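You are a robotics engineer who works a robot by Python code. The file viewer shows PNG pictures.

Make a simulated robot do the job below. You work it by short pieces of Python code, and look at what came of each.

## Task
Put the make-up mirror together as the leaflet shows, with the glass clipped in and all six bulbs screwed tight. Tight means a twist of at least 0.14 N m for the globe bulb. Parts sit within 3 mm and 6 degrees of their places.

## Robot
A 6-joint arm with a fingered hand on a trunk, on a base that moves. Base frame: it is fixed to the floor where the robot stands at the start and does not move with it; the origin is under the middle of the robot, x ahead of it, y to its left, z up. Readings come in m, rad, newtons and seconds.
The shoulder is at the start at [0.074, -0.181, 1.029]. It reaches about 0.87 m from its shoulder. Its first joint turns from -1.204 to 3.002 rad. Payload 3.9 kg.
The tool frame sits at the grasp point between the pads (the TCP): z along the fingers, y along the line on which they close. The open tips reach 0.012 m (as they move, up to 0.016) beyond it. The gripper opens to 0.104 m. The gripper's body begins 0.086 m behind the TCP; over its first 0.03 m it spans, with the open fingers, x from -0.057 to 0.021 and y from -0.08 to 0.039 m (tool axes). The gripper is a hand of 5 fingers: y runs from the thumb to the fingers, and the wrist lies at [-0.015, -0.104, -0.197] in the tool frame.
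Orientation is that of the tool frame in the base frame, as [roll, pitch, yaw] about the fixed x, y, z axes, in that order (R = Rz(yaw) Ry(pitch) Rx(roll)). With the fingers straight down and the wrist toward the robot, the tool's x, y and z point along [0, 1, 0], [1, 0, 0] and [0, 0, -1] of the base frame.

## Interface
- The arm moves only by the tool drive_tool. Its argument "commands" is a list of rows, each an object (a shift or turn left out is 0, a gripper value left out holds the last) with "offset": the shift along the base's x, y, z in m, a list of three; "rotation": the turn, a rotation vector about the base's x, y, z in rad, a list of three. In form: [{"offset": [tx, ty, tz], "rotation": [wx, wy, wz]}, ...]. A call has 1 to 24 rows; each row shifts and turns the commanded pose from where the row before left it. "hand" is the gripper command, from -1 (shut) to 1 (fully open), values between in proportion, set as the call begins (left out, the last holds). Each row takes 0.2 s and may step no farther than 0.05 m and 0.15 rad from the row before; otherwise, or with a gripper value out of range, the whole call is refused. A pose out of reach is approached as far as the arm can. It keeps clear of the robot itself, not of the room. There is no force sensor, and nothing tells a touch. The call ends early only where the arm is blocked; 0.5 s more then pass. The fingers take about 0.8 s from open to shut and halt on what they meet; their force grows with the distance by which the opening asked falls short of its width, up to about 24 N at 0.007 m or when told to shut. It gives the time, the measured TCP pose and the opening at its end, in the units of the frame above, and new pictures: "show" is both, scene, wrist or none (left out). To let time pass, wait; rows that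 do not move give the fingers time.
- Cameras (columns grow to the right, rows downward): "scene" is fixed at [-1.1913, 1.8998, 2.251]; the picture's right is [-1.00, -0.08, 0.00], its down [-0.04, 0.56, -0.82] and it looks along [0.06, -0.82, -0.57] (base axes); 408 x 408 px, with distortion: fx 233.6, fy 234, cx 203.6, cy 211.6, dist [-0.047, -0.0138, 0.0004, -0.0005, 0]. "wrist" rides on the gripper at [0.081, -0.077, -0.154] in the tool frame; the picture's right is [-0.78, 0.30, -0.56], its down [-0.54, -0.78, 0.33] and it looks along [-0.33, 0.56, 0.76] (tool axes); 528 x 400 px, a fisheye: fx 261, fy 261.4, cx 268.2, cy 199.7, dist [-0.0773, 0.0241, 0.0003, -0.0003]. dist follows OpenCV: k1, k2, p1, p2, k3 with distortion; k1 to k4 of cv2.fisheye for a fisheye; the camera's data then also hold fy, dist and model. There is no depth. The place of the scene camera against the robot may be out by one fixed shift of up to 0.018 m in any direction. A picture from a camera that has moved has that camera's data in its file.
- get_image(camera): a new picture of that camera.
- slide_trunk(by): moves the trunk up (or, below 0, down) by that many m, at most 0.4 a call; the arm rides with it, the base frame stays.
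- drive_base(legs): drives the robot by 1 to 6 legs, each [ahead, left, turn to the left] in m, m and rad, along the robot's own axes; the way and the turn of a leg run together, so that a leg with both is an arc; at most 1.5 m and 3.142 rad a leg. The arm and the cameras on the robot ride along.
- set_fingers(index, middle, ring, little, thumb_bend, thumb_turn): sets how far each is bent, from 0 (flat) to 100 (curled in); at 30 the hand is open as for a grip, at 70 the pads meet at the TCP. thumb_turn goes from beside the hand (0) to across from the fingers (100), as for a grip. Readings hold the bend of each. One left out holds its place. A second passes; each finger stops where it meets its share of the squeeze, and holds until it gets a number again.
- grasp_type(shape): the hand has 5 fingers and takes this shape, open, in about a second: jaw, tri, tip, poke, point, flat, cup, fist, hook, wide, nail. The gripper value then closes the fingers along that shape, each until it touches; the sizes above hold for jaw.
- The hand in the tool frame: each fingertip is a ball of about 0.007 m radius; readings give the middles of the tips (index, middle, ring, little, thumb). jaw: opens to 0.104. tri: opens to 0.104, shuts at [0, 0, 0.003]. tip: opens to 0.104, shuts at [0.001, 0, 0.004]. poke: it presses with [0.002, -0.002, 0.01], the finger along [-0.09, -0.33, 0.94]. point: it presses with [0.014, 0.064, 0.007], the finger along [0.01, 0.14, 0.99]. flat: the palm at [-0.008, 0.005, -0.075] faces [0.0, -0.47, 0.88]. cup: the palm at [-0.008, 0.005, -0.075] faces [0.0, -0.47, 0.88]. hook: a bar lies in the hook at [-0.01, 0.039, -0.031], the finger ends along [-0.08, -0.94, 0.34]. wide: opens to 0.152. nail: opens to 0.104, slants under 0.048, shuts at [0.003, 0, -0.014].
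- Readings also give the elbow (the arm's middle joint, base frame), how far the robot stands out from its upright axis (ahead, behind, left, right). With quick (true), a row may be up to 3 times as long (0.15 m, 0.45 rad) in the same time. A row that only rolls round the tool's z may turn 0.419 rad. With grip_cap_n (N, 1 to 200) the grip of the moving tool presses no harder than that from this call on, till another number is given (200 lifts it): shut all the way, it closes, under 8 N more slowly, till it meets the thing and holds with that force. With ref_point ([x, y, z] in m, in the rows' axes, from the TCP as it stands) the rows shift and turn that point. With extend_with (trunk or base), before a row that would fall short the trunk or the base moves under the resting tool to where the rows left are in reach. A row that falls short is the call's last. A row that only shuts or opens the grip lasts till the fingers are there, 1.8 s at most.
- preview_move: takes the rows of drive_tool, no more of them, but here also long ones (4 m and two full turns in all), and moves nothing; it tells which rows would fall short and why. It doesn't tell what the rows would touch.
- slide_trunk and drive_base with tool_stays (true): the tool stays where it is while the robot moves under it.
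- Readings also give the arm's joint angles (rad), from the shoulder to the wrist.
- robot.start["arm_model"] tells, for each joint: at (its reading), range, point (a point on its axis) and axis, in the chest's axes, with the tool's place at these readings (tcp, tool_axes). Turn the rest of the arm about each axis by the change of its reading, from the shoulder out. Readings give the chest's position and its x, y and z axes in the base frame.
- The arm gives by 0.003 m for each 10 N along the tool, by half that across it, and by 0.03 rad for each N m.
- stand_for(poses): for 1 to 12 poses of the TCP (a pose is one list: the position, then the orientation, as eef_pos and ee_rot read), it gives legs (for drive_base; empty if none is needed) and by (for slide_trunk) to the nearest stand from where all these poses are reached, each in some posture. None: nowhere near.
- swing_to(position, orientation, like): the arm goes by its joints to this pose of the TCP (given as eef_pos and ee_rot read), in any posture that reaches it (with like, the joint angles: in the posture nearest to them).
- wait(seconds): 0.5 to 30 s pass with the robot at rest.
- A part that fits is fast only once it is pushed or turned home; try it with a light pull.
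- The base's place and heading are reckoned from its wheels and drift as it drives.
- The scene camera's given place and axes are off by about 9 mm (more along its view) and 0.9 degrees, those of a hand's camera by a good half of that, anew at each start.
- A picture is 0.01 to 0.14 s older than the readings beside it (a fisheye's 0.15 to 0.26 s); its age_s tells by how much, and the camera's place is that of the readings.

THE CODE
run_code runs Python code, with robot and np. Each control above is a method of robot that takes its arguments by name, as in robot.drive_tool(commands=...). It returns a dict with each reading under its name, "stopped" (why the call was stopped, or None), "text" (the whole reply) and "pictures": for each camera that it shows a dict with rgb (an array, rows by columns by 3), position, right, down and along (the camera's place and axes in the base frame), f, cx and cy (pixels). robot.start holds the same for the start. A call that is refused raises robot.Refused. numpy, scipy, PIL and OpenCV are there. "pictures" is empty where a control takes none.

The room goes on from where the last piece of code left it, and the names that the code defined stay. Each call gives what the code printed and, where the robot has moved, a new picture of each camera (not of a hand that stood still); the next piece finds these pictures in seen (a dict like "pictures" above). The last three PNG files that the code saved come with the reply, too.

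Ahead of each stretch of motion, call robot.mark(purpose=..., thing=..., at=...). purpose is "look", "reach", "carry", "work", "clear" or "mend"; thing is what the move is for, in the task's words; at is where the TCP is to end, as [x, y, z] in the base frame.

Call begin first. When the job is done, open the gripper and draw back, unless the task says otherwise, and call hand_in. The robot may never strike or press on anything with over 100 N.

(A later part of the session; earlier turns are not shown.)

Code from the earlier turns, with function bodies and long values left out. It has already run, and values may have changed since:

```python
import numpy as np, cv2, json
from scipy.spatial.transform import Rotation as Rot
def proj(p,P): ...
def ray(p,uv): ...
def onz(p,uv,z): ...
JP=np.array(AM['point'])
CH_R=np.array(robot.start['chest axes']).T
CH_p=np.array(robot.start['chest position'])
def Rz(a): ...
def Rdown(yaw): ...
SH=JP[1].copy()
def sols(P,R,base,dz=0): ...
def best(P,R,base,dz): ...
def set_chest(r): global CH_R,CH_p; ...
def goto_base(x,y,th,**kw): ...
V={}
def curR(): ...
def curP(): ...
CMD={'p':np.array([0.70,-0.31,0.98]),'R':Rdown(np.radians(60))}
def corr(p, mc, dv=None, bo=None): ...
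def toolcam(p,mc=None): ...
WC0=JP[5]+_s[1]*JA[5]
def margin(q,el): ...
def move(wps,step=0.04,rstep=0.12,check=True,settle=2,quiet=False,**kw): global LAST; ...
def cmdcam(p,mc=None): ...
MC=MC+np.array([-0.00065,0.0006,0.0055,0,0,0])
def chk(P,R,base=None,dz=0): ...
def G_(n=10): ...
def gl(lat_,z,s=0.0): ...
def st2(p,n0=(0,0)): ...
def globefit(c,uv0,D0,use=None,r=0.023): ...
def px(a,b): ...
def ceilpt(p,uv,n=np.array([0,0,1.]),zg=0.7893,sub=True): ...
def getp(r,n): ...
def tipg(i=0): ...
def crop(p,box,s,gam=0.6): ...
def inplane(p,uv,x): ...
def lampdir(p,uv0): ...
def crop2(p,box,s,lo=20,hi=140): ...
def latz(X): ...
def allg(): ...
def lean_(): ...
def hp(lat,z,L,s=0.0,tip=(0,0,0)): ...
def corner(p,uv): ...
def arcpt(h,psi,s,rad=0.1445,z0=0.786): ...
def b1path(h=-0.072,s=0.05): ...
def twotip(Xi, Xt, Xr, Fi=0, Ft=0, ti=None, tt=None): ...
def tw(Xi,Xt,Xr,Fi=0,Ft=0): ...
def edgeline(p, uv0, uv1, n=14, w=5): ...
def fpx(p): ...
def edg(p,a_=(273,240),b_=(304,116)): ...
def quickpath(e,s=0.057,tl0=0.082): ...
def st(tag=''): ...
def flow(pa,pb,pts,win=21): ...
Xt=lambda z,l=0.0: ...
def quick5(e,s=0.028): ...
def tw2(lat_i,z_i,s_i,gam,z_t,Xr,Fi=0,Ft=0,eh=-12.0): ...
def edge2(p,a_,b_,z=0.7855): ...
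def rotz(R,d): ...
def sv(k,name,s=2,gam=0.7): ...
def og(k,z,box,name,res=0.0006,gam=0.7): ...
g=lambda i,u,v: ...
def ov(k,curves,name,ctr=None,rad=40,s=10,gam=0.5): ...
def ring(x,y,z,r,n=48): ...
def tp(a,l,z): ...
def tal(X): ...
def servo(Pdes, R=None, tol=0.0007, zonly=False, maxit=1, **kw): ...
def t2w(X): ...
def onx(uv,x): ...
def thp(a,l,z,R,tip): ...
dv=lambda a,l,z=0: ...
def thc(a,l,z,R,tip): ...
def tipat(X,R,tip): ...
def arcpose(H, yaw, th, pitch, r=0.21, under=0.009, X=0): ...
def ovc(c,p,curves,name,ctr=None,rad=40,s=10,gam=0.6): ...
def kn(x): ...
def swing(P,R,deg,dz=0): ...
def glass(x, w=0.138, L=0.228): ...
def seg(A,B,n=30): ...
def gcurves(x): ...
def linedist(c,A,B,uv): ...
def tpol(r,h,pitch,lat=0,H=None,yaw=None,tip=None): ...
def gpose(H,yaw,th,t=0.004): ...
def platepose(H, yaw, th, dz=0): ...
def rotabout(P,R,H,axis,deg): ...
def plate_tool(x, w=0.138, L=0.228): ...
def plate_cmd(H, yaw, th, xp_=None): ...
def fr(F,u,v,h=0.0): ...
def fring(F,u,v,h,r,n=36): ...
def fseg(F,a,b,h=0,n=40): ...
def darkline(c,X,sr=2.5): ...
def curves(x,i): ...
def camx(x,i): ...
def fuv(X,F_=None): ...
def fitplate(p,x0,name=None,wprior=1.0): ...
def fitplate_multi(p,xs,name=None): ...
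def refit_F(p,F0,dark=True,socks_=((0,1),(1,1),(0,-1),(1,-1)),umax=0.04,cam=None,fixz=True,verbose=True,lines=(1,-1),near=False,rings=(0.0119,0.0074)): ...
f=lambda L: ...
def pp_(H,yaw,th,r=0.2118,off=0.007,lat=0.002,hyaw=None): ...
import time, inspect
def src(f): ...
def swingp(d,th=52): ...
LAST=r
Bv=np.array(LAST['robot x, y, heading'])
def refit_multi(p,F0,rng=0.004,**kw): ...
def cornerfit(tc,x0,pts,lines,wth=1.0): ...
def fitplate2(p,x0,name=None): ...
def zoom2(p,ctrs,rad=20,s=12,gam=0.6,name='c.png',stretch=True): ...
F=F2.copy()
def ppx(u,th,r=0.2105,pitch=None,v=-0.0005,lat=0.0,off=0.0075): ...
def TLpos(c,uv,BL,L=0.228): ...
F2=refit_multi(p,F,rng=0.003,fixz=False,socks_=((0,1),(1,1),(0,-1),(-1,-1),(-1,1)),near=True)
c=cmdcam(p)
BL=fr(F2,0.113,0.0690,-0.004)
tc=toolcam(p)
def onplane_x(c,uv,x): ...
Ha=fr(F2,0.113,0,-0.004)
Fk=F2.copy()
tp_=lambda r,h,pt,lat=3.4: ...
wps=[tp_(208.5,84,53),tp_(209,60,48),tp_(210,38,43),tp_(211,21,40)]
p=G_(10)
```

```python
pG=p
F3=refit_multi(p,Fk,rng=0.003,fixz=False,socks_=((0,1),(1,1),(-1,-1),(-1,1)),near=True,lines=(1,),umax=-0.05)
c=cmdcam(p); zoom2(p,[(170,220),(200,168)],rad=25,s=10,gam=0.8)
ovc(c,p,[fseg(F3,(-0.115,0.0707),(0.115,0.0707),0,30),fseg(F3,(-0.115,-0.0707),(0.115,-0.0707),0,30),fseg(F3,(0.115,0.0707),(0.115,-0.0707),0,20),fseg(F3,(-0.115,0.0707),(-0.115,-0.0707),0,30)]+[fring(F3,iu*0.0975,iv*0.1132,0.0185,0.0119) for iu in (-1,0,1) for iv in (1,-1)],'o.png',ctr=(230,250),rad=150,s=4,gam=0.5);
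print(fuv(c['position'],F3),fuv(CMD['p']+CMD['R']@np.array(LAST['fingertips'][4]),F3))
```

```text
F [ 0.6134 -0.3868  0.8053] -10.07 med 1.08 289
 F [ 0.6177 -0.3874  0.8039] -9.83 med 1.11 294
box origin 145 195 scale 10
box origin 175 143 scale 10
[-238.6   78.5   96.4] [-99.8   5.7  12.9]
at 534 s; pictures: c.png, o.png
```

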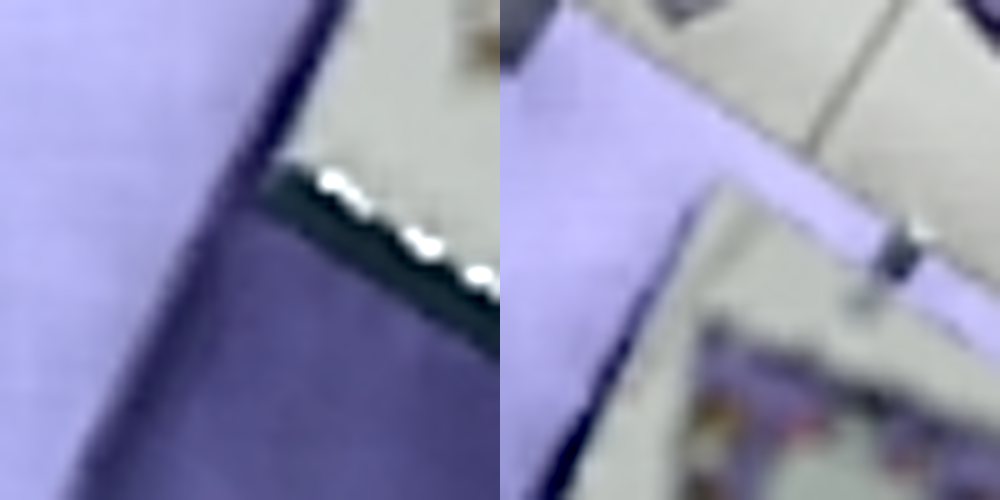

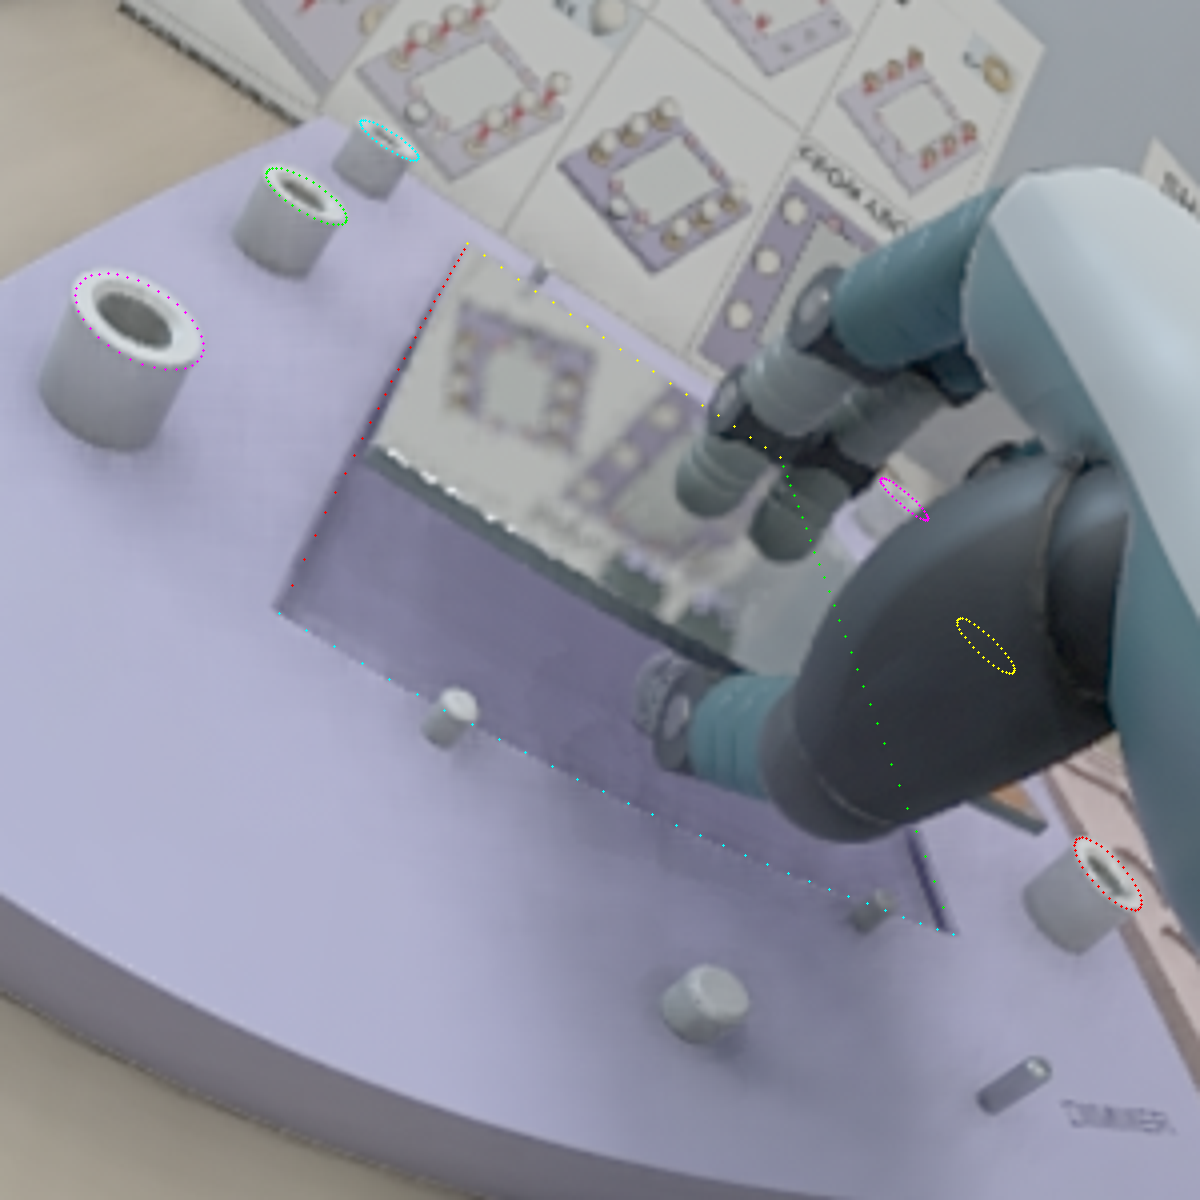

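```python
BL=fr(F3,0.114,0.069,-0.004)
TLp=TLpos(c,(170.0,214.3),BL,0.228); print(fuv(TLp,F3))
P_=lambda x,y:(80+x/4-0.5,100+y/4-0.5)
TRp=onz(c,[P_(1040,833)],TLp[2]); print(fuv(TRp,F3))
print('near-left recess corner',fuv(onz(c,[P_(276,607)],F3[2]),F3),'near right',fuv(onz(c,[P_(951,933)],F3[2]),F3))
for nm,b,t in (('shaft',(690,1018),(718,988)),('peg',(991,1102),(1037,1069)),('pinL',(441,733),(458,705)),('pinR',(863,921),(881,898))):
    B=onz(c,[P_(*b)],F3[2])[0]
    hs=np.arange(0,0.025,0.0002); d=[np.linalg.norm(onz(c,[P_(*t)],F3[2]+h)[0][:2]-B[:2]) for h in hs]; h=hs[np.argmin(d)]
    print(nm,fuv(B,F3),h,fuv(onz(c,[P_(*t)],F3[2]+h)[0],F3))
```

```text
[-111.7   71.7   28.3]
[[-111.2  -68.    28.3]]
near-left recess corner [[-114.1   71.6    0. ]] near right [[-114.7  -70.     0. ]]
shaft [-156.5   -0.6    0. ] 0.0076 [-155.8    0.2    7.6]
peg [-159.3  -63.8    0. ] 0.011000000000000001 [-158.9  -63.7   11. ]
pinL [-120.5   41.4    0. ] 0.006200000000000001 [-120.3   41.9    6.2]
pinR [-120.5  -43.6    0. ] 0.006 [-119.5  -42.9    6. ]
at 534 s; pictures: none, as the robot has not moved
```

```python
TT2=np.array(LAST['fingertips'][4]); Rr=CMD['R'].copy()
wps=[tipat(fr(Fk,-0.104,0.0024,0.0105),Rr,TT2)+(0.003,),tipat(fr(Fk,-0.131,0.0022,0.0100),Rr,TT2)+(0.003,)]
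robot.mark(purpose='carry',thing='glass',at=list(wps[-1][0]))
move(wps,settle=3)
p=G_(10); sv(p['k'],'w.png',gam=0.6); print(LAST['fingertips'],fuv(CMD['p']+CMD['R']@np.array(LAST['fingertips'][4]),Fk))
crop(p,(130,130,400,380),4,0.55).save('c.png')
```

```text
t 537.1 pos [ 0.4983 -0.3617  0.8303] err [-2.4  0.7  0.6] rot [-2.9  1.1  0. ] gap 0.0234 q [-0.41  0.33  1.53 -1.5  -0.59  2.04]
[[0.0091, 0.0178, 0.0042], [-0.0089, 0.0177, 0.0043], [-0.025, -0.007, -0.0554], [-0.0359, -0.009, -0.0624], [0.0, -0.0184, 0.0026]] [-128.     2.3   12.5]
at 537 s; pictures: scene, wrist, w.png, c.png
```

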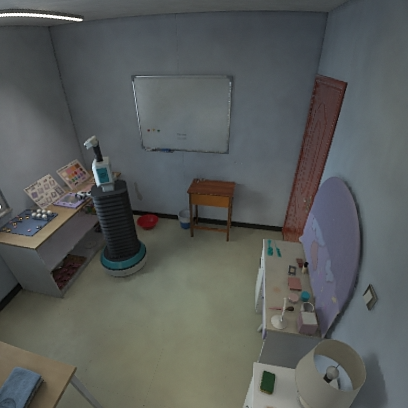

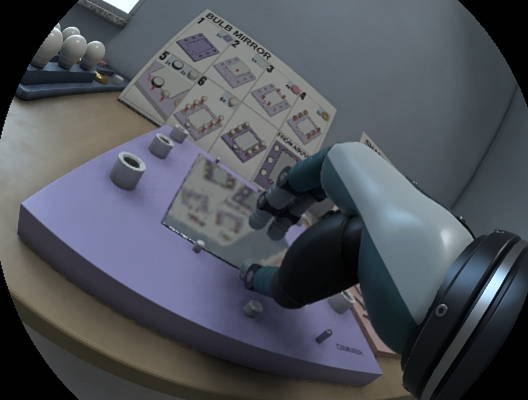

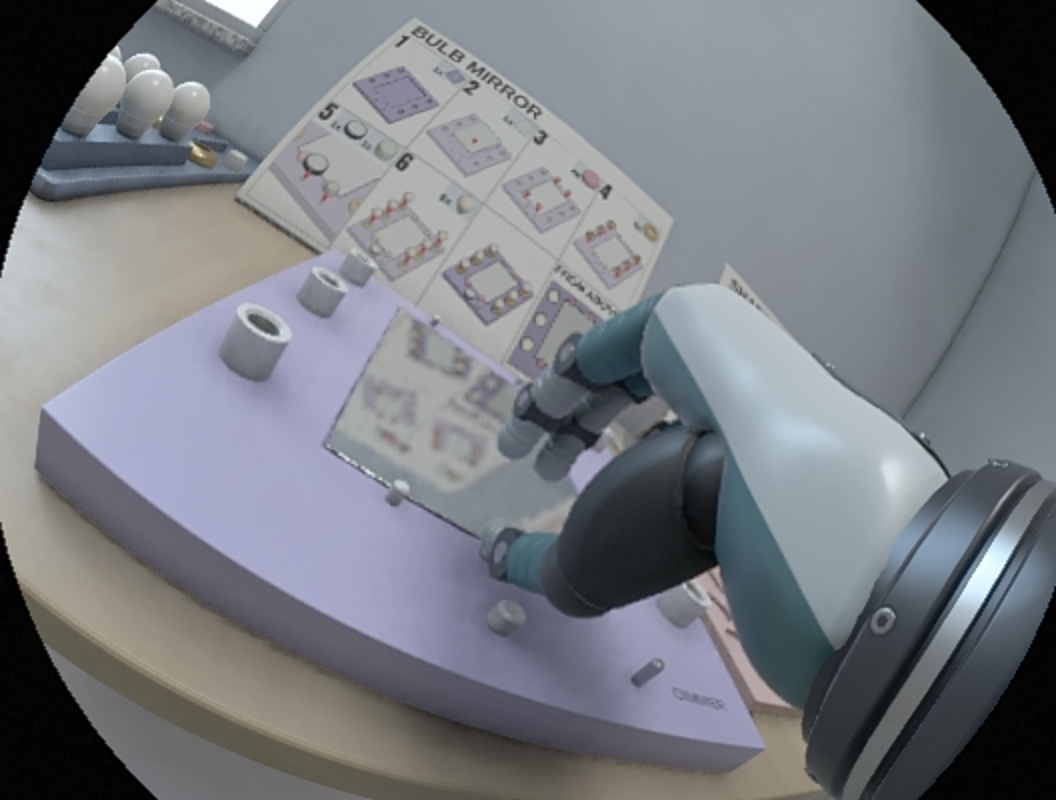

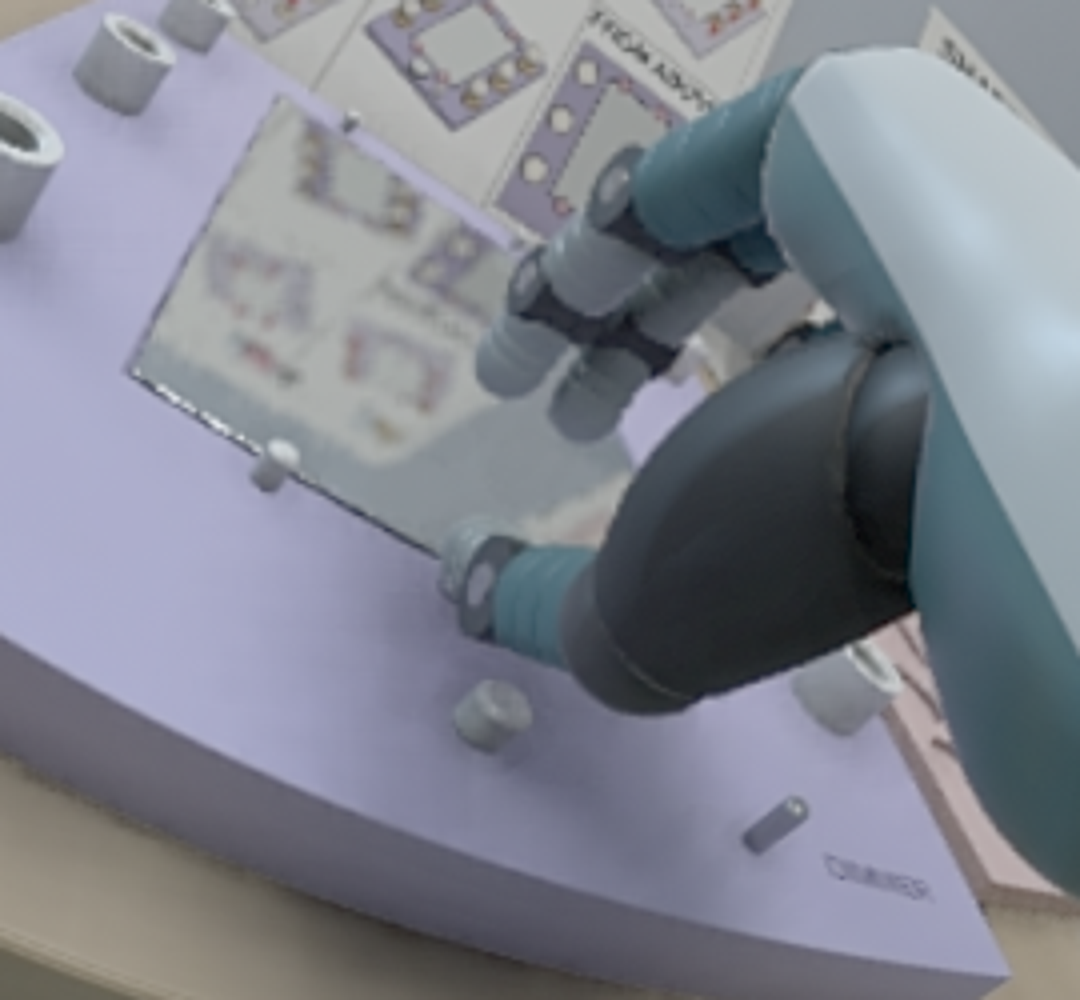

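```python
pG2=p
zoom2(p,[(180,228),(200,165)],rad=28,s=10,gam=0.8)
F4=refit_multi(p,Fk,rng=0.003,fixz=False,socks_=((0,1),(1,1),(-1,1)),near=True,lines=(1,),umax=0.08)
c=cmdcam(p)
ovc(c,p,[fseg(F4,(-0.115,0.0707),(0.115,0.0707),0,30),fseg(F4,(-0.115,-0.0707),(0.115,-0.0707),0,30),fseg(F4,(0.115,0.0707),(0.115,-0.0707),0,20),fseg(F4,(-0.115,0.0707),(-0.115,-0.0707),0,30)]+[fring(F4,iu*0.0975,iv*0.1132,0.0185,0.0119) for iu in (-1,0,1) for iv in (1,-1)],'o.png',ctr=(230,250),rad=150,s=4,gam=0.5);
```

```text
box origin 152 200 scale 10
box origin 172 137 scale 10
F [ 0.6131 -0.3866  0.8042] -10.07 med 0.82 221
 F [ 0.613  -0.3866  0.8041] -10.1 med 0.85 231
at 537 s; pictures: c.png, o.png
```

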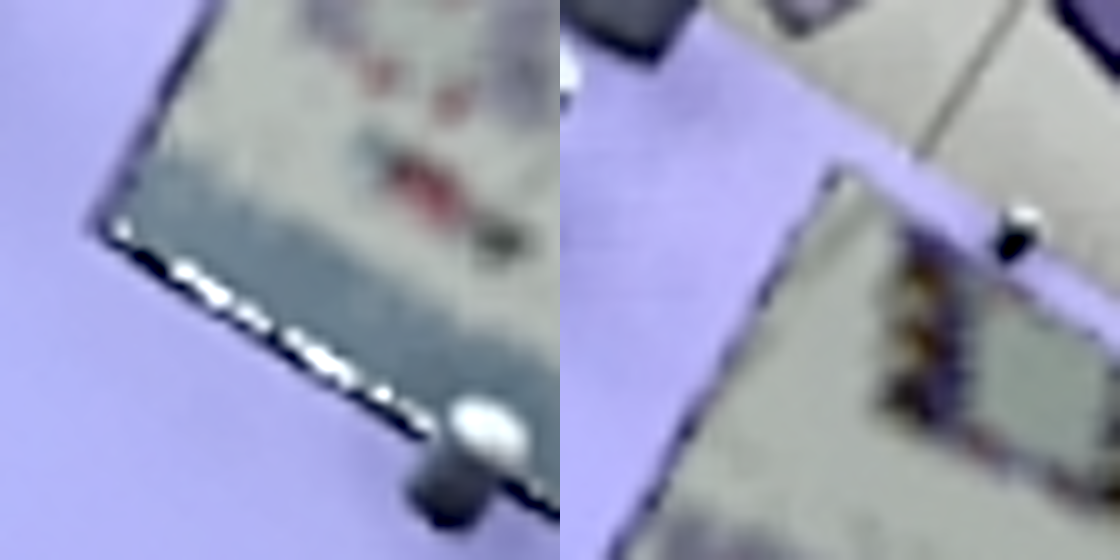

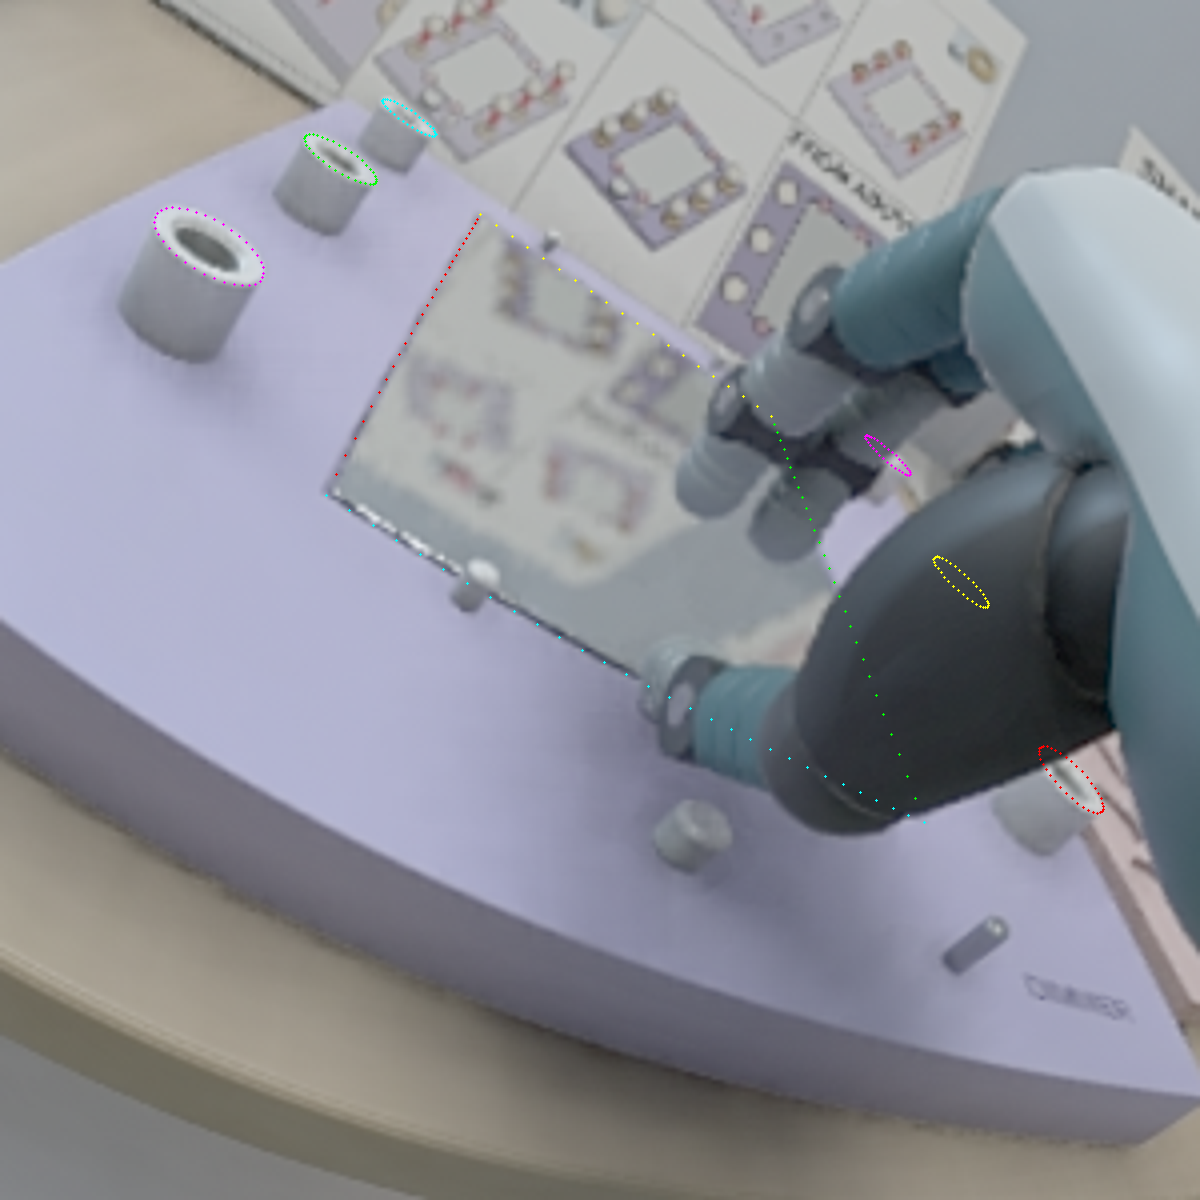

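```python
F=F4.copy(); F[:3]=[0.6138,-0.3863,0.8043]; F[3]=np.radians(-10.05); yf=np.degrees(F[3])
t0=time.time()
gx=np.arange(0.10,0.98,0.04); gy=np.arange(-0.98,0.62,0.04); gyaw=np.arange(-180,180,15)
def reachmap(z,dz):
    M=-np.ones((len(gx),len(gy),len(gyaw)))
    for i,x in enumerate(gx):
        for j,y in enumerate(gy):
            if np.hypot(x-0.07,y+0.18)>0.85 or np.hypot(x,y)<0.33: continue
            for k,a in enumerate(gyaw):
                s=[(margin(q,el)) for q,el in sols([x,y,z],Rdown(np.radians(a)),(0,0,0),dz) if q[5]<0 and el[2]>0.93]
                if s: M[i,j,k]=max(s)
    return M
RM={}
RM[(0.80,0.0)]=reachmap(0.80,0.0); print(time.time()-t0, LAST['trunk travel left (down, up)'],CH_p)
M=RM[(0.80,0.0)]
for i in range(len(gx))[::-1]:
    print('%.2f'%gx[i],''.join('%2d '%((M[i,j]>0.1).sum()) if (M[i,j]>0.1).any() else ' . ' for j in range(len(gy))[::-1]))
print(np.round(gy[::-1],2))
```

```text
42.63898420333862 [-0.419, 0.038] [-0.0309 -0.0052  1.3173]
0.94  .  .  .  .  .  .  .  .  .  .  .  .  .  .  .  .  .  .  .  .  .  .  .  .  .  .  .  .  .  .  .  .  .  .  .  .  .  .  .  . 
0.90  .  .  .  .  .  .  .  .  .  .  .  .  .  .  .  .  .  .  .  .  .  .  .  .  .  .  .  .  .  .  .  .  .  .  .  .  .  .  .  . 
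0.86  .  .  .  .  .  .  .  .  .  .  .  .  .  .  .  .  .  .  .  .  .  .  .  .  .  .  .  .  .  .  .  .  .  .  .  .  .  .  .  . 
0.82  .  .  .  .  .  .  .  .  .  .  .  .  .  .  .  .  .  .  .  .  .  .  .  .  .  .  .  .  .  .  .  .  .  .  .  .  .  .  .  . 
0.78  .  .  .  .  .  .  .  .  .  .  .  .  .  .  .  .  .  .  .  .  .  .  .  .  .  .  .  .  .  .  .  .  .  .  .  .  .  .  .  . 
0.74  .  .  .  .  .  .  .  .  .  .  .  .  .  .  .  .  .  .  .  .  .  .  .  .  .  .  .  .  .  .  .  .  .  .  .  .  .  .  .  . 
0.70  .  .  .  .  .  .  .  .  .  .  .  .  .  .  .  .  .  .  .  .  .  .  .  .  .  .  .  .  .  .  .  .  .  .  .  .  .  .  .  . 
0.66  .  .  .  .  .  .  .  .  .  .  .  .  .  .  .  .  .  .  .  .  .  .  .  .  .  .  .  .  .  .  .  .  .  .  .  .  .  .  .  . 
0.62  .  .  .  .  .  .  .  .  .  .  .  .  .  .  .  .  .  1  2  4  5  5  4  3  .  .  .  .  .  .  .  .  .  .  .  .  .  .  .  . 
0.58  .  .  .  .  .  .  .  .  .  .  .  .  .  .  .  .  1  2  3  4  6  8  8  7  6  5  2  .  .  .  .  .  .  .  .  .  .  .  .  . 
0.54  .  .  .  .  .  .  .  .  .  .  .  .  .  .  .  .  2  3  4  5  6 10 11 10  9  8  7  5  3  .  .  .  .  .  .  .  .  .  .  . 
0.50  .  .  .  .  .  .  .  .  .  .  .  .  .  .  .  .  2  3  5  6  7  9 14 13 12 11  9  8  6  4  .  .  .  .  .  .  .  .  .  . 
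0.46  .  .  .  .  .  .  .  .  .  .  .  .  .  .  .  .  .  4  6  8  9 10 14 16 15 13 12 10  9  7  5  .  .  .  .  .  .  .  .  . 
0.42  .  .  .  .  .  .  .  .  .  .  .  .  .  .  .  .  .  .  4  5  7  8 11 17 17 17 15 13 11  9  7  4  .  .  .  .  .  .  .  . 
0.38  .  .  .  .  .  .  .  .  .  .  .  .  .  .  .  .  .  .  3  5  6  8  9 15 16 17 17 16 13 11  9  6  4  .  .  .  .  .  .  . 
0.34  .  .  .  .  .  .  .  .  .  .  .  .  .  .  .  .  .  .  1  5  6  8  9 12 16 16 17 16 16 14 11  9  6  2  .  .  .  .  .  . 
0.30  .  .  .  .  .  .  .  .  .  .  .  .  .  .  .  .  .  .  .  4  6  7  9 11 16 16 16 16 16 14 12 11  8  5  .  .  .  .  .  . 
0.26  .  .  .  .  .  .  .  .  .  .  .  .  .  .  .  .  .  .  .  .  6  7 10 11 17 15 14 14 14 14 12 10  9  6  2  .  .  .  .  . 
0.22  .  .  .  .  .  .  .  .  .  .  .  .  .  .  .  .  .  .  .  .  .  8  9 11 14 13 12 12 13 15 12 11  8  6  5  .  .  .  .  . 
0.18  .  .  .  .  .  .  .  .  .  .  .  .  .  .  .  .  .  .  .  .  .  .  9  8 12 11 11 11 13 14 11 11  7  6  4  .  .  .  .  . 
0.14  .  .  .  .  .  .  .  .  .  .  .  .  .  .  .  .  .  .  .  .  .  .  6  5  7  9 10 12 11 13 12 10  8  7  4  2  .  .  .  . 
0.10  .  .  .  .  .  .  .  .  .  .  .  .  .  .  .  .  .  .  .  .  .  .  .  4  4  8  9  8  9 10 10  7  6  6  4  2  .  .  .  . 
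[ 0.58  0.54  0.5   0.46  0.42  0.38  0.34  0.3   0.26  0.22  0.18  0.14  0.1   0.06  0.02 -0.02 -0.06 -0.1  -0.14 -0.18 -0.22 -0.26 -0.3  -0.34 -0.38 -0.42
 -0.46 -0.5  -0.54 -0.58 -0.62 -0.66 -0.7  -0.74 -0.78 -0.82 -0.86 -0.9  -0.94 -0.98]
at 537 s; pictures: none, as the robot has not moved
```

```python
print(SH,CH_p,CH_R@SH+CH_p, np.linalg.norm(JP[3]-SH),np.linalg.norm(WC0-JP[3]))
def showmap(M,th=0.1):
    jj=[j for j in range(len(gy)) if -0.95<gy[j]<0.25][::-1]
    print('     '+''.join('%3d'%round(gy[j]*100) for j in jj))
    for i in range(len(gx))[::-1]:
        if (M[i]>th).any(): print('%.2f '%gx[i]+''.join('%3d'%((M[i,j]>th).sum()) if (M[i,j]>th).any() else '  .' for j in jj))
for dz in (-0.1,-0.2):
    RM[(0.80,dz)]=reachmap(0.80,dz); print(dz); showmap(RM[(0.80,dz)])
```

```text
[ 0.0384 -0.1774  0.0015] [-0.0309 -0.0052  1.3173] [ 0.0075 -0.1826  1.318 ] 0.3323163252083774 0.30456967748298686
-0.1
      22 18 14 10  6  2 -2 -6-10-14-18-22-26-30-34-38-42-46-50-54-58-62-66-70-74-78-82-86-90-94
0.66   .  .  .  .  .  .  .  2  3  4  7  6  6  5  5  3  .  .  .  .  .  .  .  .  .  .  .  .  .  .
0.62   .  .  .  .  .  .  .  2  3  4  5  9 10  9  9  7  6  4  2  .  .  .  .  .  .  .  .  .  .  .
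0.58   .  .  .  .  .  .  1  3  4  5  6  8 12 11 11 10  9  8  7  5  .  .  .  .  .  .  .  .  .  .
0.54   .  .  .  .  .  .  1  2  4  5  5  5  8 10 10 12 12 11  9  8  6  2  .  .  .  .  .  .  .  .
0.50   .  .  .  .  .  .  .  .  2  2  2  3  3  6  8 10 12 13 12 10  8  6  3  .  .  .  .  .  .  .
0.46   .  .  .  .  .  .  .  .  .  .  .  1  3  5  7  8  9 12 14 12 11  9  7  3  .  .  .  .  .  .
0.42   .  .  .  .  .  .  .  .  .  .  .  .  3  5  6  8  9 11 15 14 13 11  8  6  2  .  .  .  .  .
0.38   .  .  .  .  .  .  .  .  .  .  .  .  4  6  7  8 10 11 14 15 14 12 10  8  5  .  .  .  .  .
0.34   .  .  .  .  .  .  .  .  .  .  .  .  5  8  9  9  7  7  8  8  8  8  9  9  7  4  .  .  .  .
0.30   .  .  .  .  .  .  .  .  .  .  .  4  7  8  6  5  4  6  5  5  6  5  7  6  8  6  1  .  .  .
0.26   .  .  .  .  .  .  .  .  .  .  .  4  5  4  4  4  4  4  4  3  4  5  4  4  5  6  4  .  .  .
0.22   .  .  .  .  .  .  .  .  .  .  .  .  3  2  3  5  3  2  3  2  3  3  3  5  3  4  5  .  .  .
0.18   .  .  .  .  .  .  .  .  .  .  .  .  .  1  2  3  3  2  2  1  3  3  3  2  3  3  3  3  .  .
0.14   .  .  .  .  .  .  .  .  .  .  .  .  .  1  .  .  1  .  .  .  .  .  3  2  3  2  2  4  .  .
0.10   .  .  .  .  .  .  .  .  .  .  .  .  .  .  .  .  .  .  .  .  .  .  2  .  1  2  1  2  .  .
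-0.2
      22 18 14 10  6  2 -2 -6-10-14-18-22-26-30-34-38-42-46-50-54-58-62-66-70-74-78-82-86-90-94
0.70   .  .  .  .  .  .  .  1  2  4  5  5  4  4  3  .  .  .  .  .  .  .  .  .  .  .  .  .  .  .
0.66   .  .  .  .  .  .  1  2  2  2  2  3  3  3  4  6  5  4  .  .  .  .  .  .  .  .  .  .  .  .
0.62   .  .  .  .  .  .  1  1  1  1  2  4  4  4  4  3  3  4  5  3  .  .  .  .  .  .  .  .  .  .
0.58   .  .  .  .  .  .  2  2  1  1  1  .  3  3  3  3  2  3  3  5  5  2  .  .  .  .  .  .  .  .
0.54   .  .  .  .  .  .  .  .  .  .  .  .  .  .  1  1  2  3  3  5  5  6  3  .  .  .  .  .  .  .
0.50   .  .  .  .  .  .  .  .  .  .  .  .  .  .  .  .  1  3  4  5  5  6  7  3  .  .  .  .  .  .
0.46   .  .  .  .  .  .  .  .  .  .  .  .  .  .  .  .  5  6  7  7  8  7  8  6  2  .  .  .  .  .
0.42   .  .  .  .  .  .  .  .  .  .  .  .  .  .  2  5  5  4  4  4  5  6  7  8  6  1  .  .  .  .
0.38   .  .  .  .  .  .  .  .  .  .  .  .  .  3  3  3  2  3  3  2  3  4  4  7  8  5  .  .  .  .
0.34   .  .  .  .  .  .  .  .  .  .  .  .  2  2  2  2  2  1  1  3  2  2  3  4  4  6  3  .  .  .
0.30   .  .  .  .  .  .  .  .  .  .  .  .  1  1  2  1  .  .  1  .  1  1  2  1  4  3  4  .  .  .
0.26   .  .  .  .  .  .  .  .  .  .  .  .  2  1  .  1  1  1  .  .  1  1  .  2  2  2  2  3  .  .
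0.22   .  .  .  .  .  .  .  .  .  .  .  .  1  1  1  .  .  .  .  .  .  .  .  .  .  2  2  1  .  .
0.18   .  .  .  .  .  .  .  .  .  .  .  .  .  .  .  .  .  .  .  .  .  .  .  .  .  2  1  1  .  .
0.14   .  .  .  .  .  .  .  .  .  .  .  .  .  .  .  .  .  .  .  .  .  .  .  .  .  1  1  .  .  .
0.10   .  .  .  .  .  .  .  .  .  .  .  .  .  .  .  .  .  .  .  .  .  .  .  .  .  1  .  .  .  .
at 537 s; pictures: none, as the robot has not moved
```

```python
P1=CMD['p']+np.array([-0.005,0,0.03])
wps=[(P1,CMD['R']),((0.52,-0.385,0.94),Rdown(np.radians(-10)))]
print([chk(*w) for w in wps])
robot.mark(purpose='clear',thing='glass',at=[0.52,-0.385,0.94])
move(wps,step=0.03,rstep=0.13,settle=3,hand=-0.3,grip_cap_n=200)
p=G_(10); sv(p['k'],'w.png',gam=0.7); pTop=p
```

```text
[(np.float64(0.29), array([-0.45,  0.35,  0.  ,  1.65, -1.38, -0.61,  1.91])), (np.float64(0.42), array([-0.21,  0.77,  0.  ,  2.09,  0.23, -1.35,  0.96]))]
t 539.4 pos [ 0.5184 -0.3851  0.9409] err [-1.6 -0.1  0.9] rot [-5.   0.3  1.7] gap 0.0371 q [-0.2   0.75  2.1   0.22 -1.38  0.95]
at 539 s; pictures: scene, wrist, w.png
```

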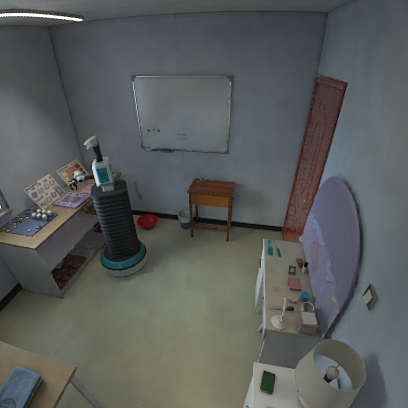

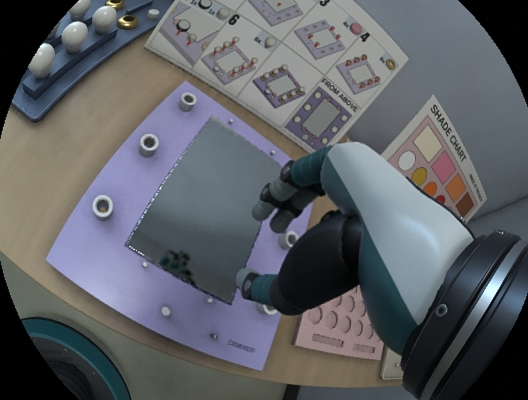

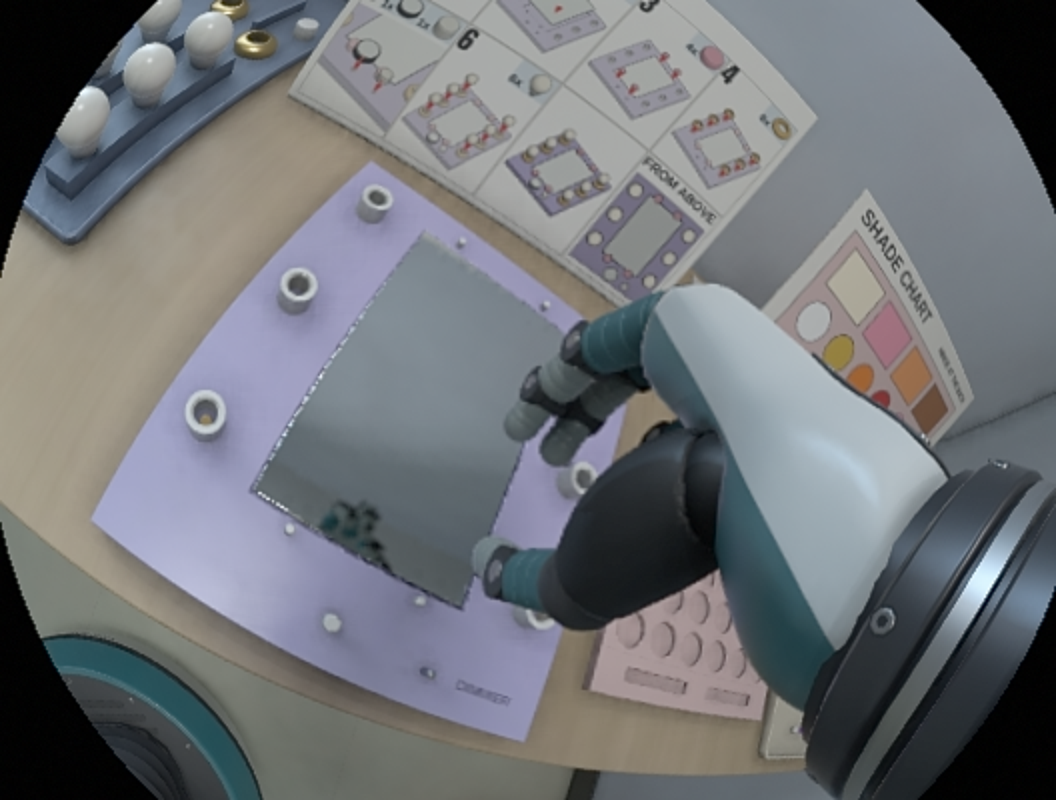

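```python
def yawlist(P,base,dz=0,th=0.12,step=10):
    o=[(a,best(np.array(P,float),Rdown(np.radians(a)),np.array(base),dz)[0]) for a in range(-180,180,step)]
    return [(a,round(float(m),2)) for a,m in o if m>th]
for b in [(0.07,-0.01,1.05),(0.1,-0.02,0.95),(0.05,0.03,0.95),(0.0,0.05,0.85),(0.05,0.1,0.8)]:
    print(b)
    for P in [(0.645,0.11,0.796),(0.52,0.135,0.796),(0.62,0.25,0.796)]:
        y=yawlist(P,b); print('  ',P,y)
```

```text
(0.07, -0.01, 1.05)
   (0.645, 0.11, 0.796) [(-80, 0.15), (-70, 0.2), (-60, 0.27), (-50, 0.34), (-40, 0.36), (-30, 0.36), (-20, 0.36), (-10, 0.37), (0, 0.4), (10, 0.43), (20, 0.47), (30, 0.51), (40, 0.56), (50, 0.51), (60, 0.49), (70, 0.49), (80, 0.53), (90, 0.62), (100, 0.68), (110, 0.69), (120, 0.69), (130, 0.55), (140, 0.42), (150, 0.31), (160, 0.22)]
   (0.52, 0.135, 0.796) [(30, 0.13), (40, 0.19), (50, 0.26), (60, 0.33), (70, 0.4), (80, 0.48), (90, 0.54), (100, 0.6), (110, 0.64), (120, 0.66), (130, 0.66), (140, 0.52), (150, 0.38), (160, 0.25), (170, 0.13)]
   (0.62, 0.25, 0.796) [(-50, 0.16), (-40, 0.25), (-30, 0.23), (-20, 0.22), (-10, 0.22), (0, 0.22), (10, 0.24), (20, 0.26), (30, 0.29), (40, 0.33), (50, 0.37), (60, 0.42), (70, 0.47), (80, 0.52), (90, 0.56), (100, 0.6), (110, 0.62), (120, 0.48), (130, 0.3)]
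(0.1, -0.02, 0.95)
   (0.645, 0.11, 0.796) [(-90, 0.12), (-80, 0.16), (-70, 0.22), (-60, 0.24), (-50, 0.22), (-40, 0.21), (-30, 0.2), (-20, 0.2), (-10, 0.21), (0, 0.23), (10, 0.26), (20, 0.3), (30, 0.34), (40, 0.39), (50, 0.45), (60, 0.51), (70, 0.57), (80, 0.62), (90, 0.66), (100, 0.68), (110, 0.7), (120, 0.6), (130, 0.48), (140, 0.36), (150, 0.27), (160, 0.2), (170, 0.16)]
   (0.52, 0.135, 0.796) [(60, 0.13), (70, 0.2), (80, 0.27), (90, 0.34), (100, 0.39), (110, 0.43), (120, 0.46), (130, 0.47), (140, 0.38), (150, 0.26), (160, 0.15)]
   (0.62, 0.25, 0.796) [(-40, 0.13), (30, 0.13), (40, 0.17), (50, 0.21), (60, 0.26), (70, 0.31), (80, 0.36), (90, 0.4), (100, 0.44), (110, 0.47), (120, 0.49), (130, 0.32)]
(0.05, 0.03, 0.95)
   (0.645, 0.11, 0.796) [(-100, 0.13), (-90, 0.19), (-80, 0.23), (-70, 0.28), (-60, 0.34), (-50, 0.37), (-40, 0.36), (-30, 0.36), (-20, 0.37), (-10, 0.38), (0, 0.41), (10, 0.44), (20, 0.48), (30, 0.53), (40, 0.56), (50, 0.53), (60, 0.53), (70, 0.56), (80, 0.63), (90, 0.73), (100, 0.74), (110, 0.69), (120, 0.57), (130, 0.43), (140, 0.25)]
   (0.52, 0.135, 0.796) [(20, 0.12), (30, 0.18), (40, 0.24), (50, 0.31), (60, 0.38), (70, 0.46), (80, 0.52), (90, 0.58), (100, 0.62), (110, 0.65), (120, 0.66), (130, 0.56), (140, 0.43), (150, 0.3), (160, 0.18)]
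   (0.62, 0.25, 0.796) [(-50, 0.16), (-40, 0.23), (-30, 0.22), (-20, 0.21), (-10, 0.21), (0, 0.21), (10, 0.23), (20, 0.25), (30, 0.29), (40, 0.33), (50, 0.37), (60, 0.42), (70, 0.47), (80, 0.52), (90, 0.56), (100, 0.59), (110, 0.5), (120, 0.33)]
(0.0, 0.05, 0.85)
   (0.645, 0.11, 0.796) [(-60, 0.26), (-50, 0.4), (-40, 0.4), (-30, 0.4), (-20, 0.41), (-10, 0.42), (0, 0.45), (10, 0.48), (20, 0.51), (30, 0.56), (40, 0.57), (50, 0.58), (60, 0.62), (70, 0.69), (80, 0.64), (90, 0.5), (100, 0.33)]
   (0.52, 0.135, 0.796) [(-80, 0.14), (-70, 0.17), (-60, 0.14), (-50, 0.12), (-10, 0.12), (0, 0.14), (10, 0.18), (20, 0.22), (30, 0.27), (40, 0.33), (50, 0.39), (60, 0.45), (70, 0.51), (80, 0.57), (90, 0.61), (100, 0.63), (110, 0.65), (120, 0.55), (130, 0.42), (140, 0.31), (150, 0.21), (160, 0.12)]
   (0.62, 0.25, 0.796) [(-30, 0.12), (-20, 0.26), (-10, 0.26), (0, 0.26), (10, 0.28), (20, 0.3), (30, 0.33), (40, 0.37), (50, 0.41), (60, 0.46), (70, 0.5), (80, 0.47), (90, 0.33)]
(0.05, 0.1, 0.8)
   (0.645, 0.11, 0.796) [(-100, 0.2), (-90, 0.22), (-80, 0.27), (-70, 0.33), (-60, 0.34), (-50, 0.33), (-40, 0.32), (-30, 0.33), (-20, 0.34), (-10, 0.36), (0, 0.39), (10, 0.43), (20, 0.48), (30, 0.53), (40, 0.57), (50, 0.56), (60, 0.59), (70, 0.65), (80, 0.74), (90, 0.78), (100, 0.73), (110, 0.6), (120, 0.47), (130, 0.32)]
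   (0.52, 0.135, 0.796) [(20, 0.14), (30, 0.2), (40, 0.27), (50, 0.34), (60, 0.42), (70, 0.49), (80, 0.55), (90, 0.6), (100, 0.63), (110, 0.64), (120, 0.59), (130, 0.45), (140, 0.32), (150, 0.19)]
   (0.62, 0.25, 0.796) [(-60, 0.2), (-50, 0.17), (-40, 0.15), (-30, 0.14), (-20, 0.14), (-10, 0.14), (0, 0.15), (10, 0.17), (20, 0.2), (30, 0.24), (40, 0.29), (50, 0.34), (60, 0.39), (70, 0.44), (80, 0.48), (90, 0.52), (100, 0.55), (110, 0.53), (120, 0.37), (130, 0.13)]
at 539 s; pictures: none, as the robot has not moved
```

```python
b=(0.01,0.0,0.97)
for P in [(0.645,0.11,0.796),(0.52,0.135,0.796),(0.62,0.25,0.796)]: print(P,yawlist(P,b,step=20))
def base_to(x,y,th,**kw):
    global LAST,Bv
    # keep the commanded pose (steadier than the readings) and ride it with the base
    b0=np.array(LAST['robot x, y, heading']); p0=CMD['p'].copy(); R0=CMD['R'].copy()
    r=goto_base(x,y,th,**kw); LAST=r; b1=np.array(r['robot x, y, heading']); Bv=b1.copy(); set_chest(r)
    if not kw.get('tool_stays'):
        Q=Rz(b1[2]-b0[2]); p0=Q@(p0-np.array([b0[0],b0[1],0]))+np.array([b1[0],b1[1],0]); R0=Q@R0
    print('ridden cmd - reading',np.round((p0-curP())*1000,1),np.round(1000*Rot.from_matrix(R0@curR().T).as_rotvec(),1),r['stopped'])
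    CMD['p']=p0; CMD['R']=R0
    return r
robot.mark(purpose='reach',thing='tray',at=[0.645,0.11,0.796])
base_to(*b)
p=G_(10); sv(p['k'],'w.png'); og(p['k'],0.79,(0.5,1.1,-0.2,0.4),'o.png');
```

```text
(0.645, 0.11, 0.796) [(-60, 0.29), (-40, 0.43), (-20, 0.43), (0, 0.46), (20, 0.53), (40, 0.56), (60, 0.56), (80, 0.69), (100, 0.5)]
(0.52, 0.135, 0.796) [(-60, 0.18), (-40, 0.14), (-20, 0.13), (0, 0.15), (20, 0.22), (40, 0.32), (60, 0.44), (80, 0.56), (100, 0.65), (120, 0.65), (140, 0.39), (160, 0.18)]
(0.62, 0.25, 0.796) [(-20, 0.22), (0, 0.3), (20, 0.34), (40, 0.4), (60, 0.48), (80, 0.52), (100, 0.2)]
t 542.1 stopped None pos [0.574  0.08   0.9399] rot [3.139 0.002 1.952] gap 0.0371 q [-0.21  0.76  0.    2.1   0.22 -1.37  0.96] bend [56.0, 56.0, 95.0, 96.0, 56.0, 100.0]
base [0.0031, -0.0028, 0.972] [0.441, 0.325, 0.284, 0.491]
ridden cmd - reading [-3.3 -3.9  0.1] [ 0.9  3.1 -1.7] None
at 542 s; pictures: scene, wrist, w.png, o.png
```

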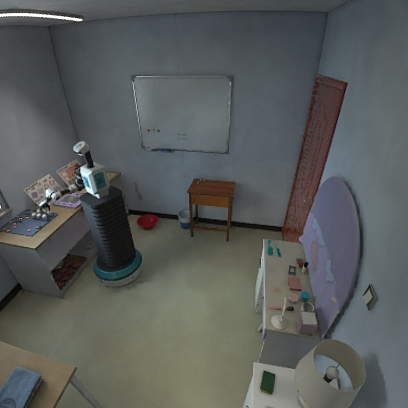

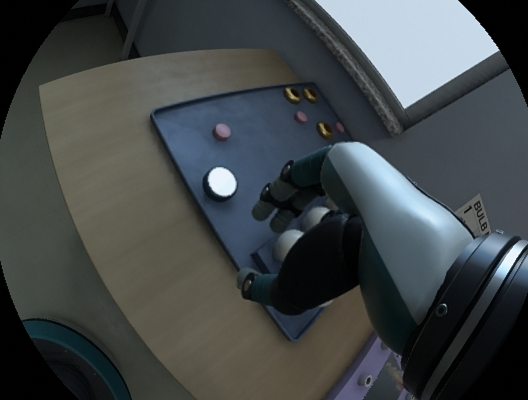

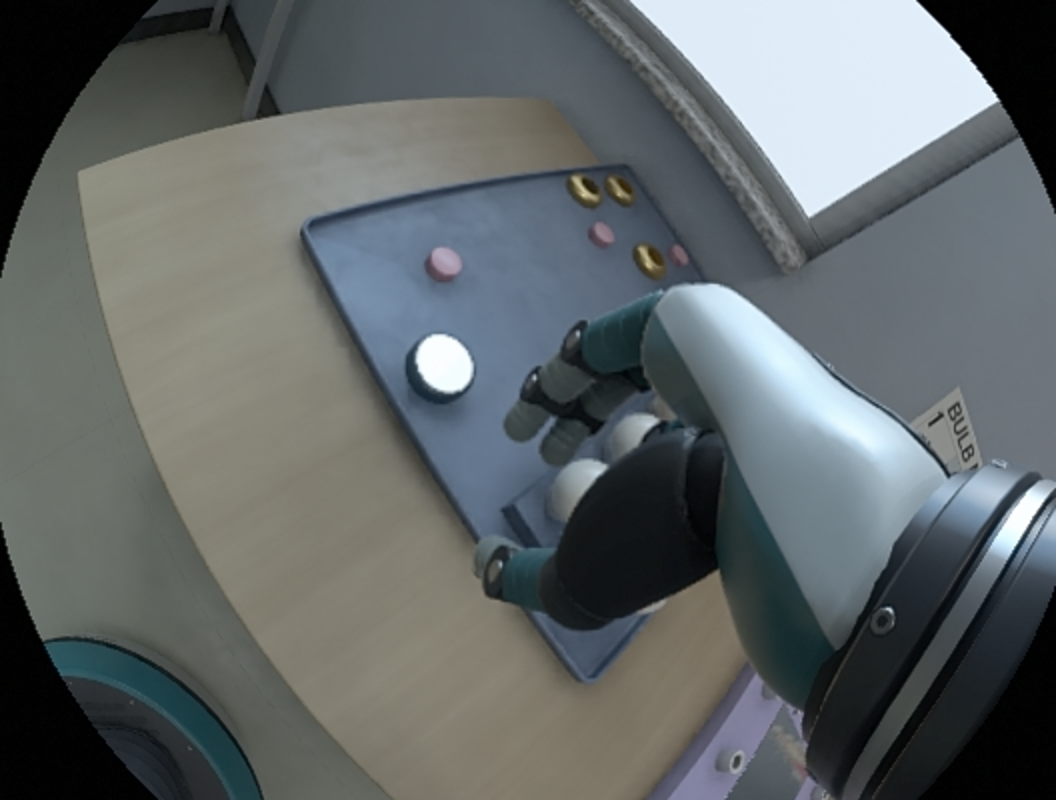

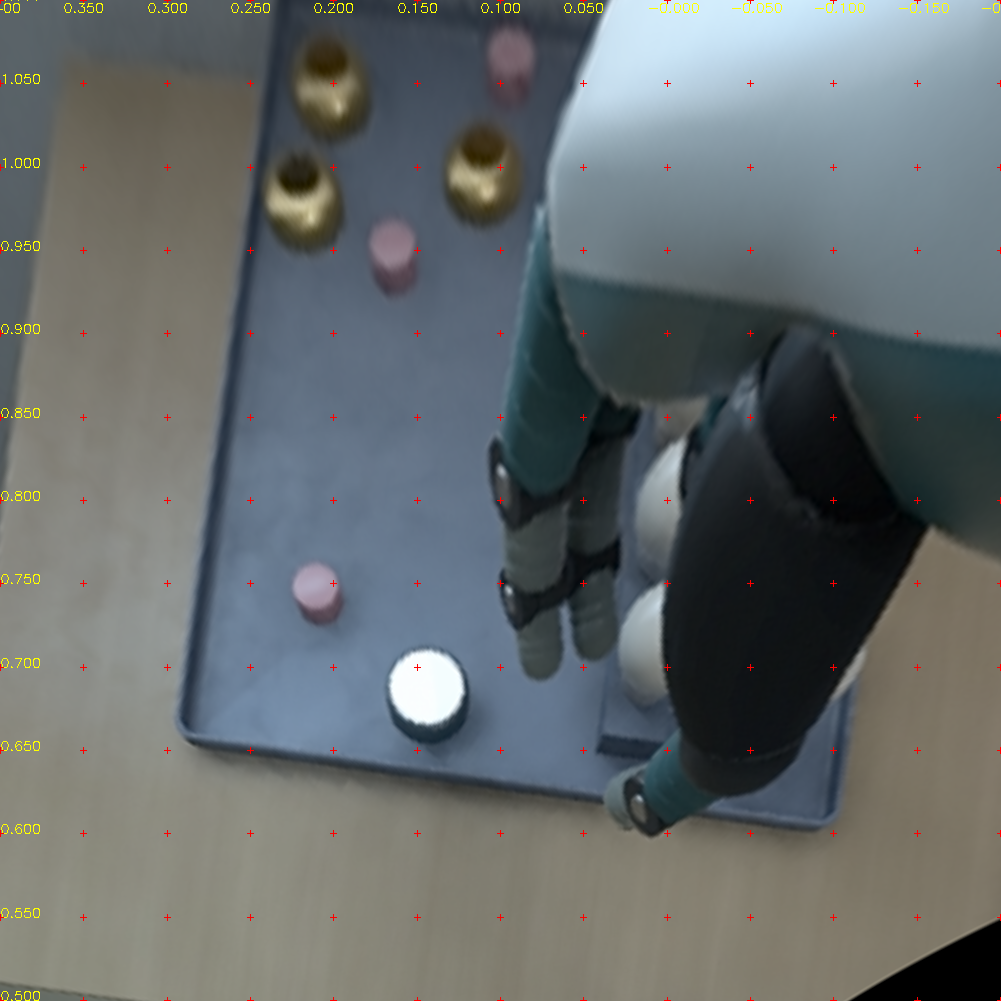

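```python
R15=Rdown(np.radians(15))
A=np.array([0.6217,0.0807,0.7965]); B=A+np.array([-0.142,0.027,0])
print([chk(P,R15)[0] for P in (A,B)], chk(B,Rdown(np.radians(25)))[0])
robot.mark(purpose='reach',thing='tray',at=list(A))
move([(A+[-0.004,0.0,0.05],R15),(A+[0,0,0.012],R15,0.02),(A,R15,0.006)],step=0.035,settle=3)
p=G_(6); sv(p['k'],'w.png')
```

```text
[np.float64(0.52), np.float64(0.13)] 0.17
t 544.3 pos [0.6234 0.0854 0.7975] err [1.7 4.7 1. ] rot [ 0.5 -5.7 -2.6] gap 0.0371 q [-0.03  0.45  1.52 -0.02 -1.01  0.84]
at 544 s; pictures: scene, wrist, w.png
```

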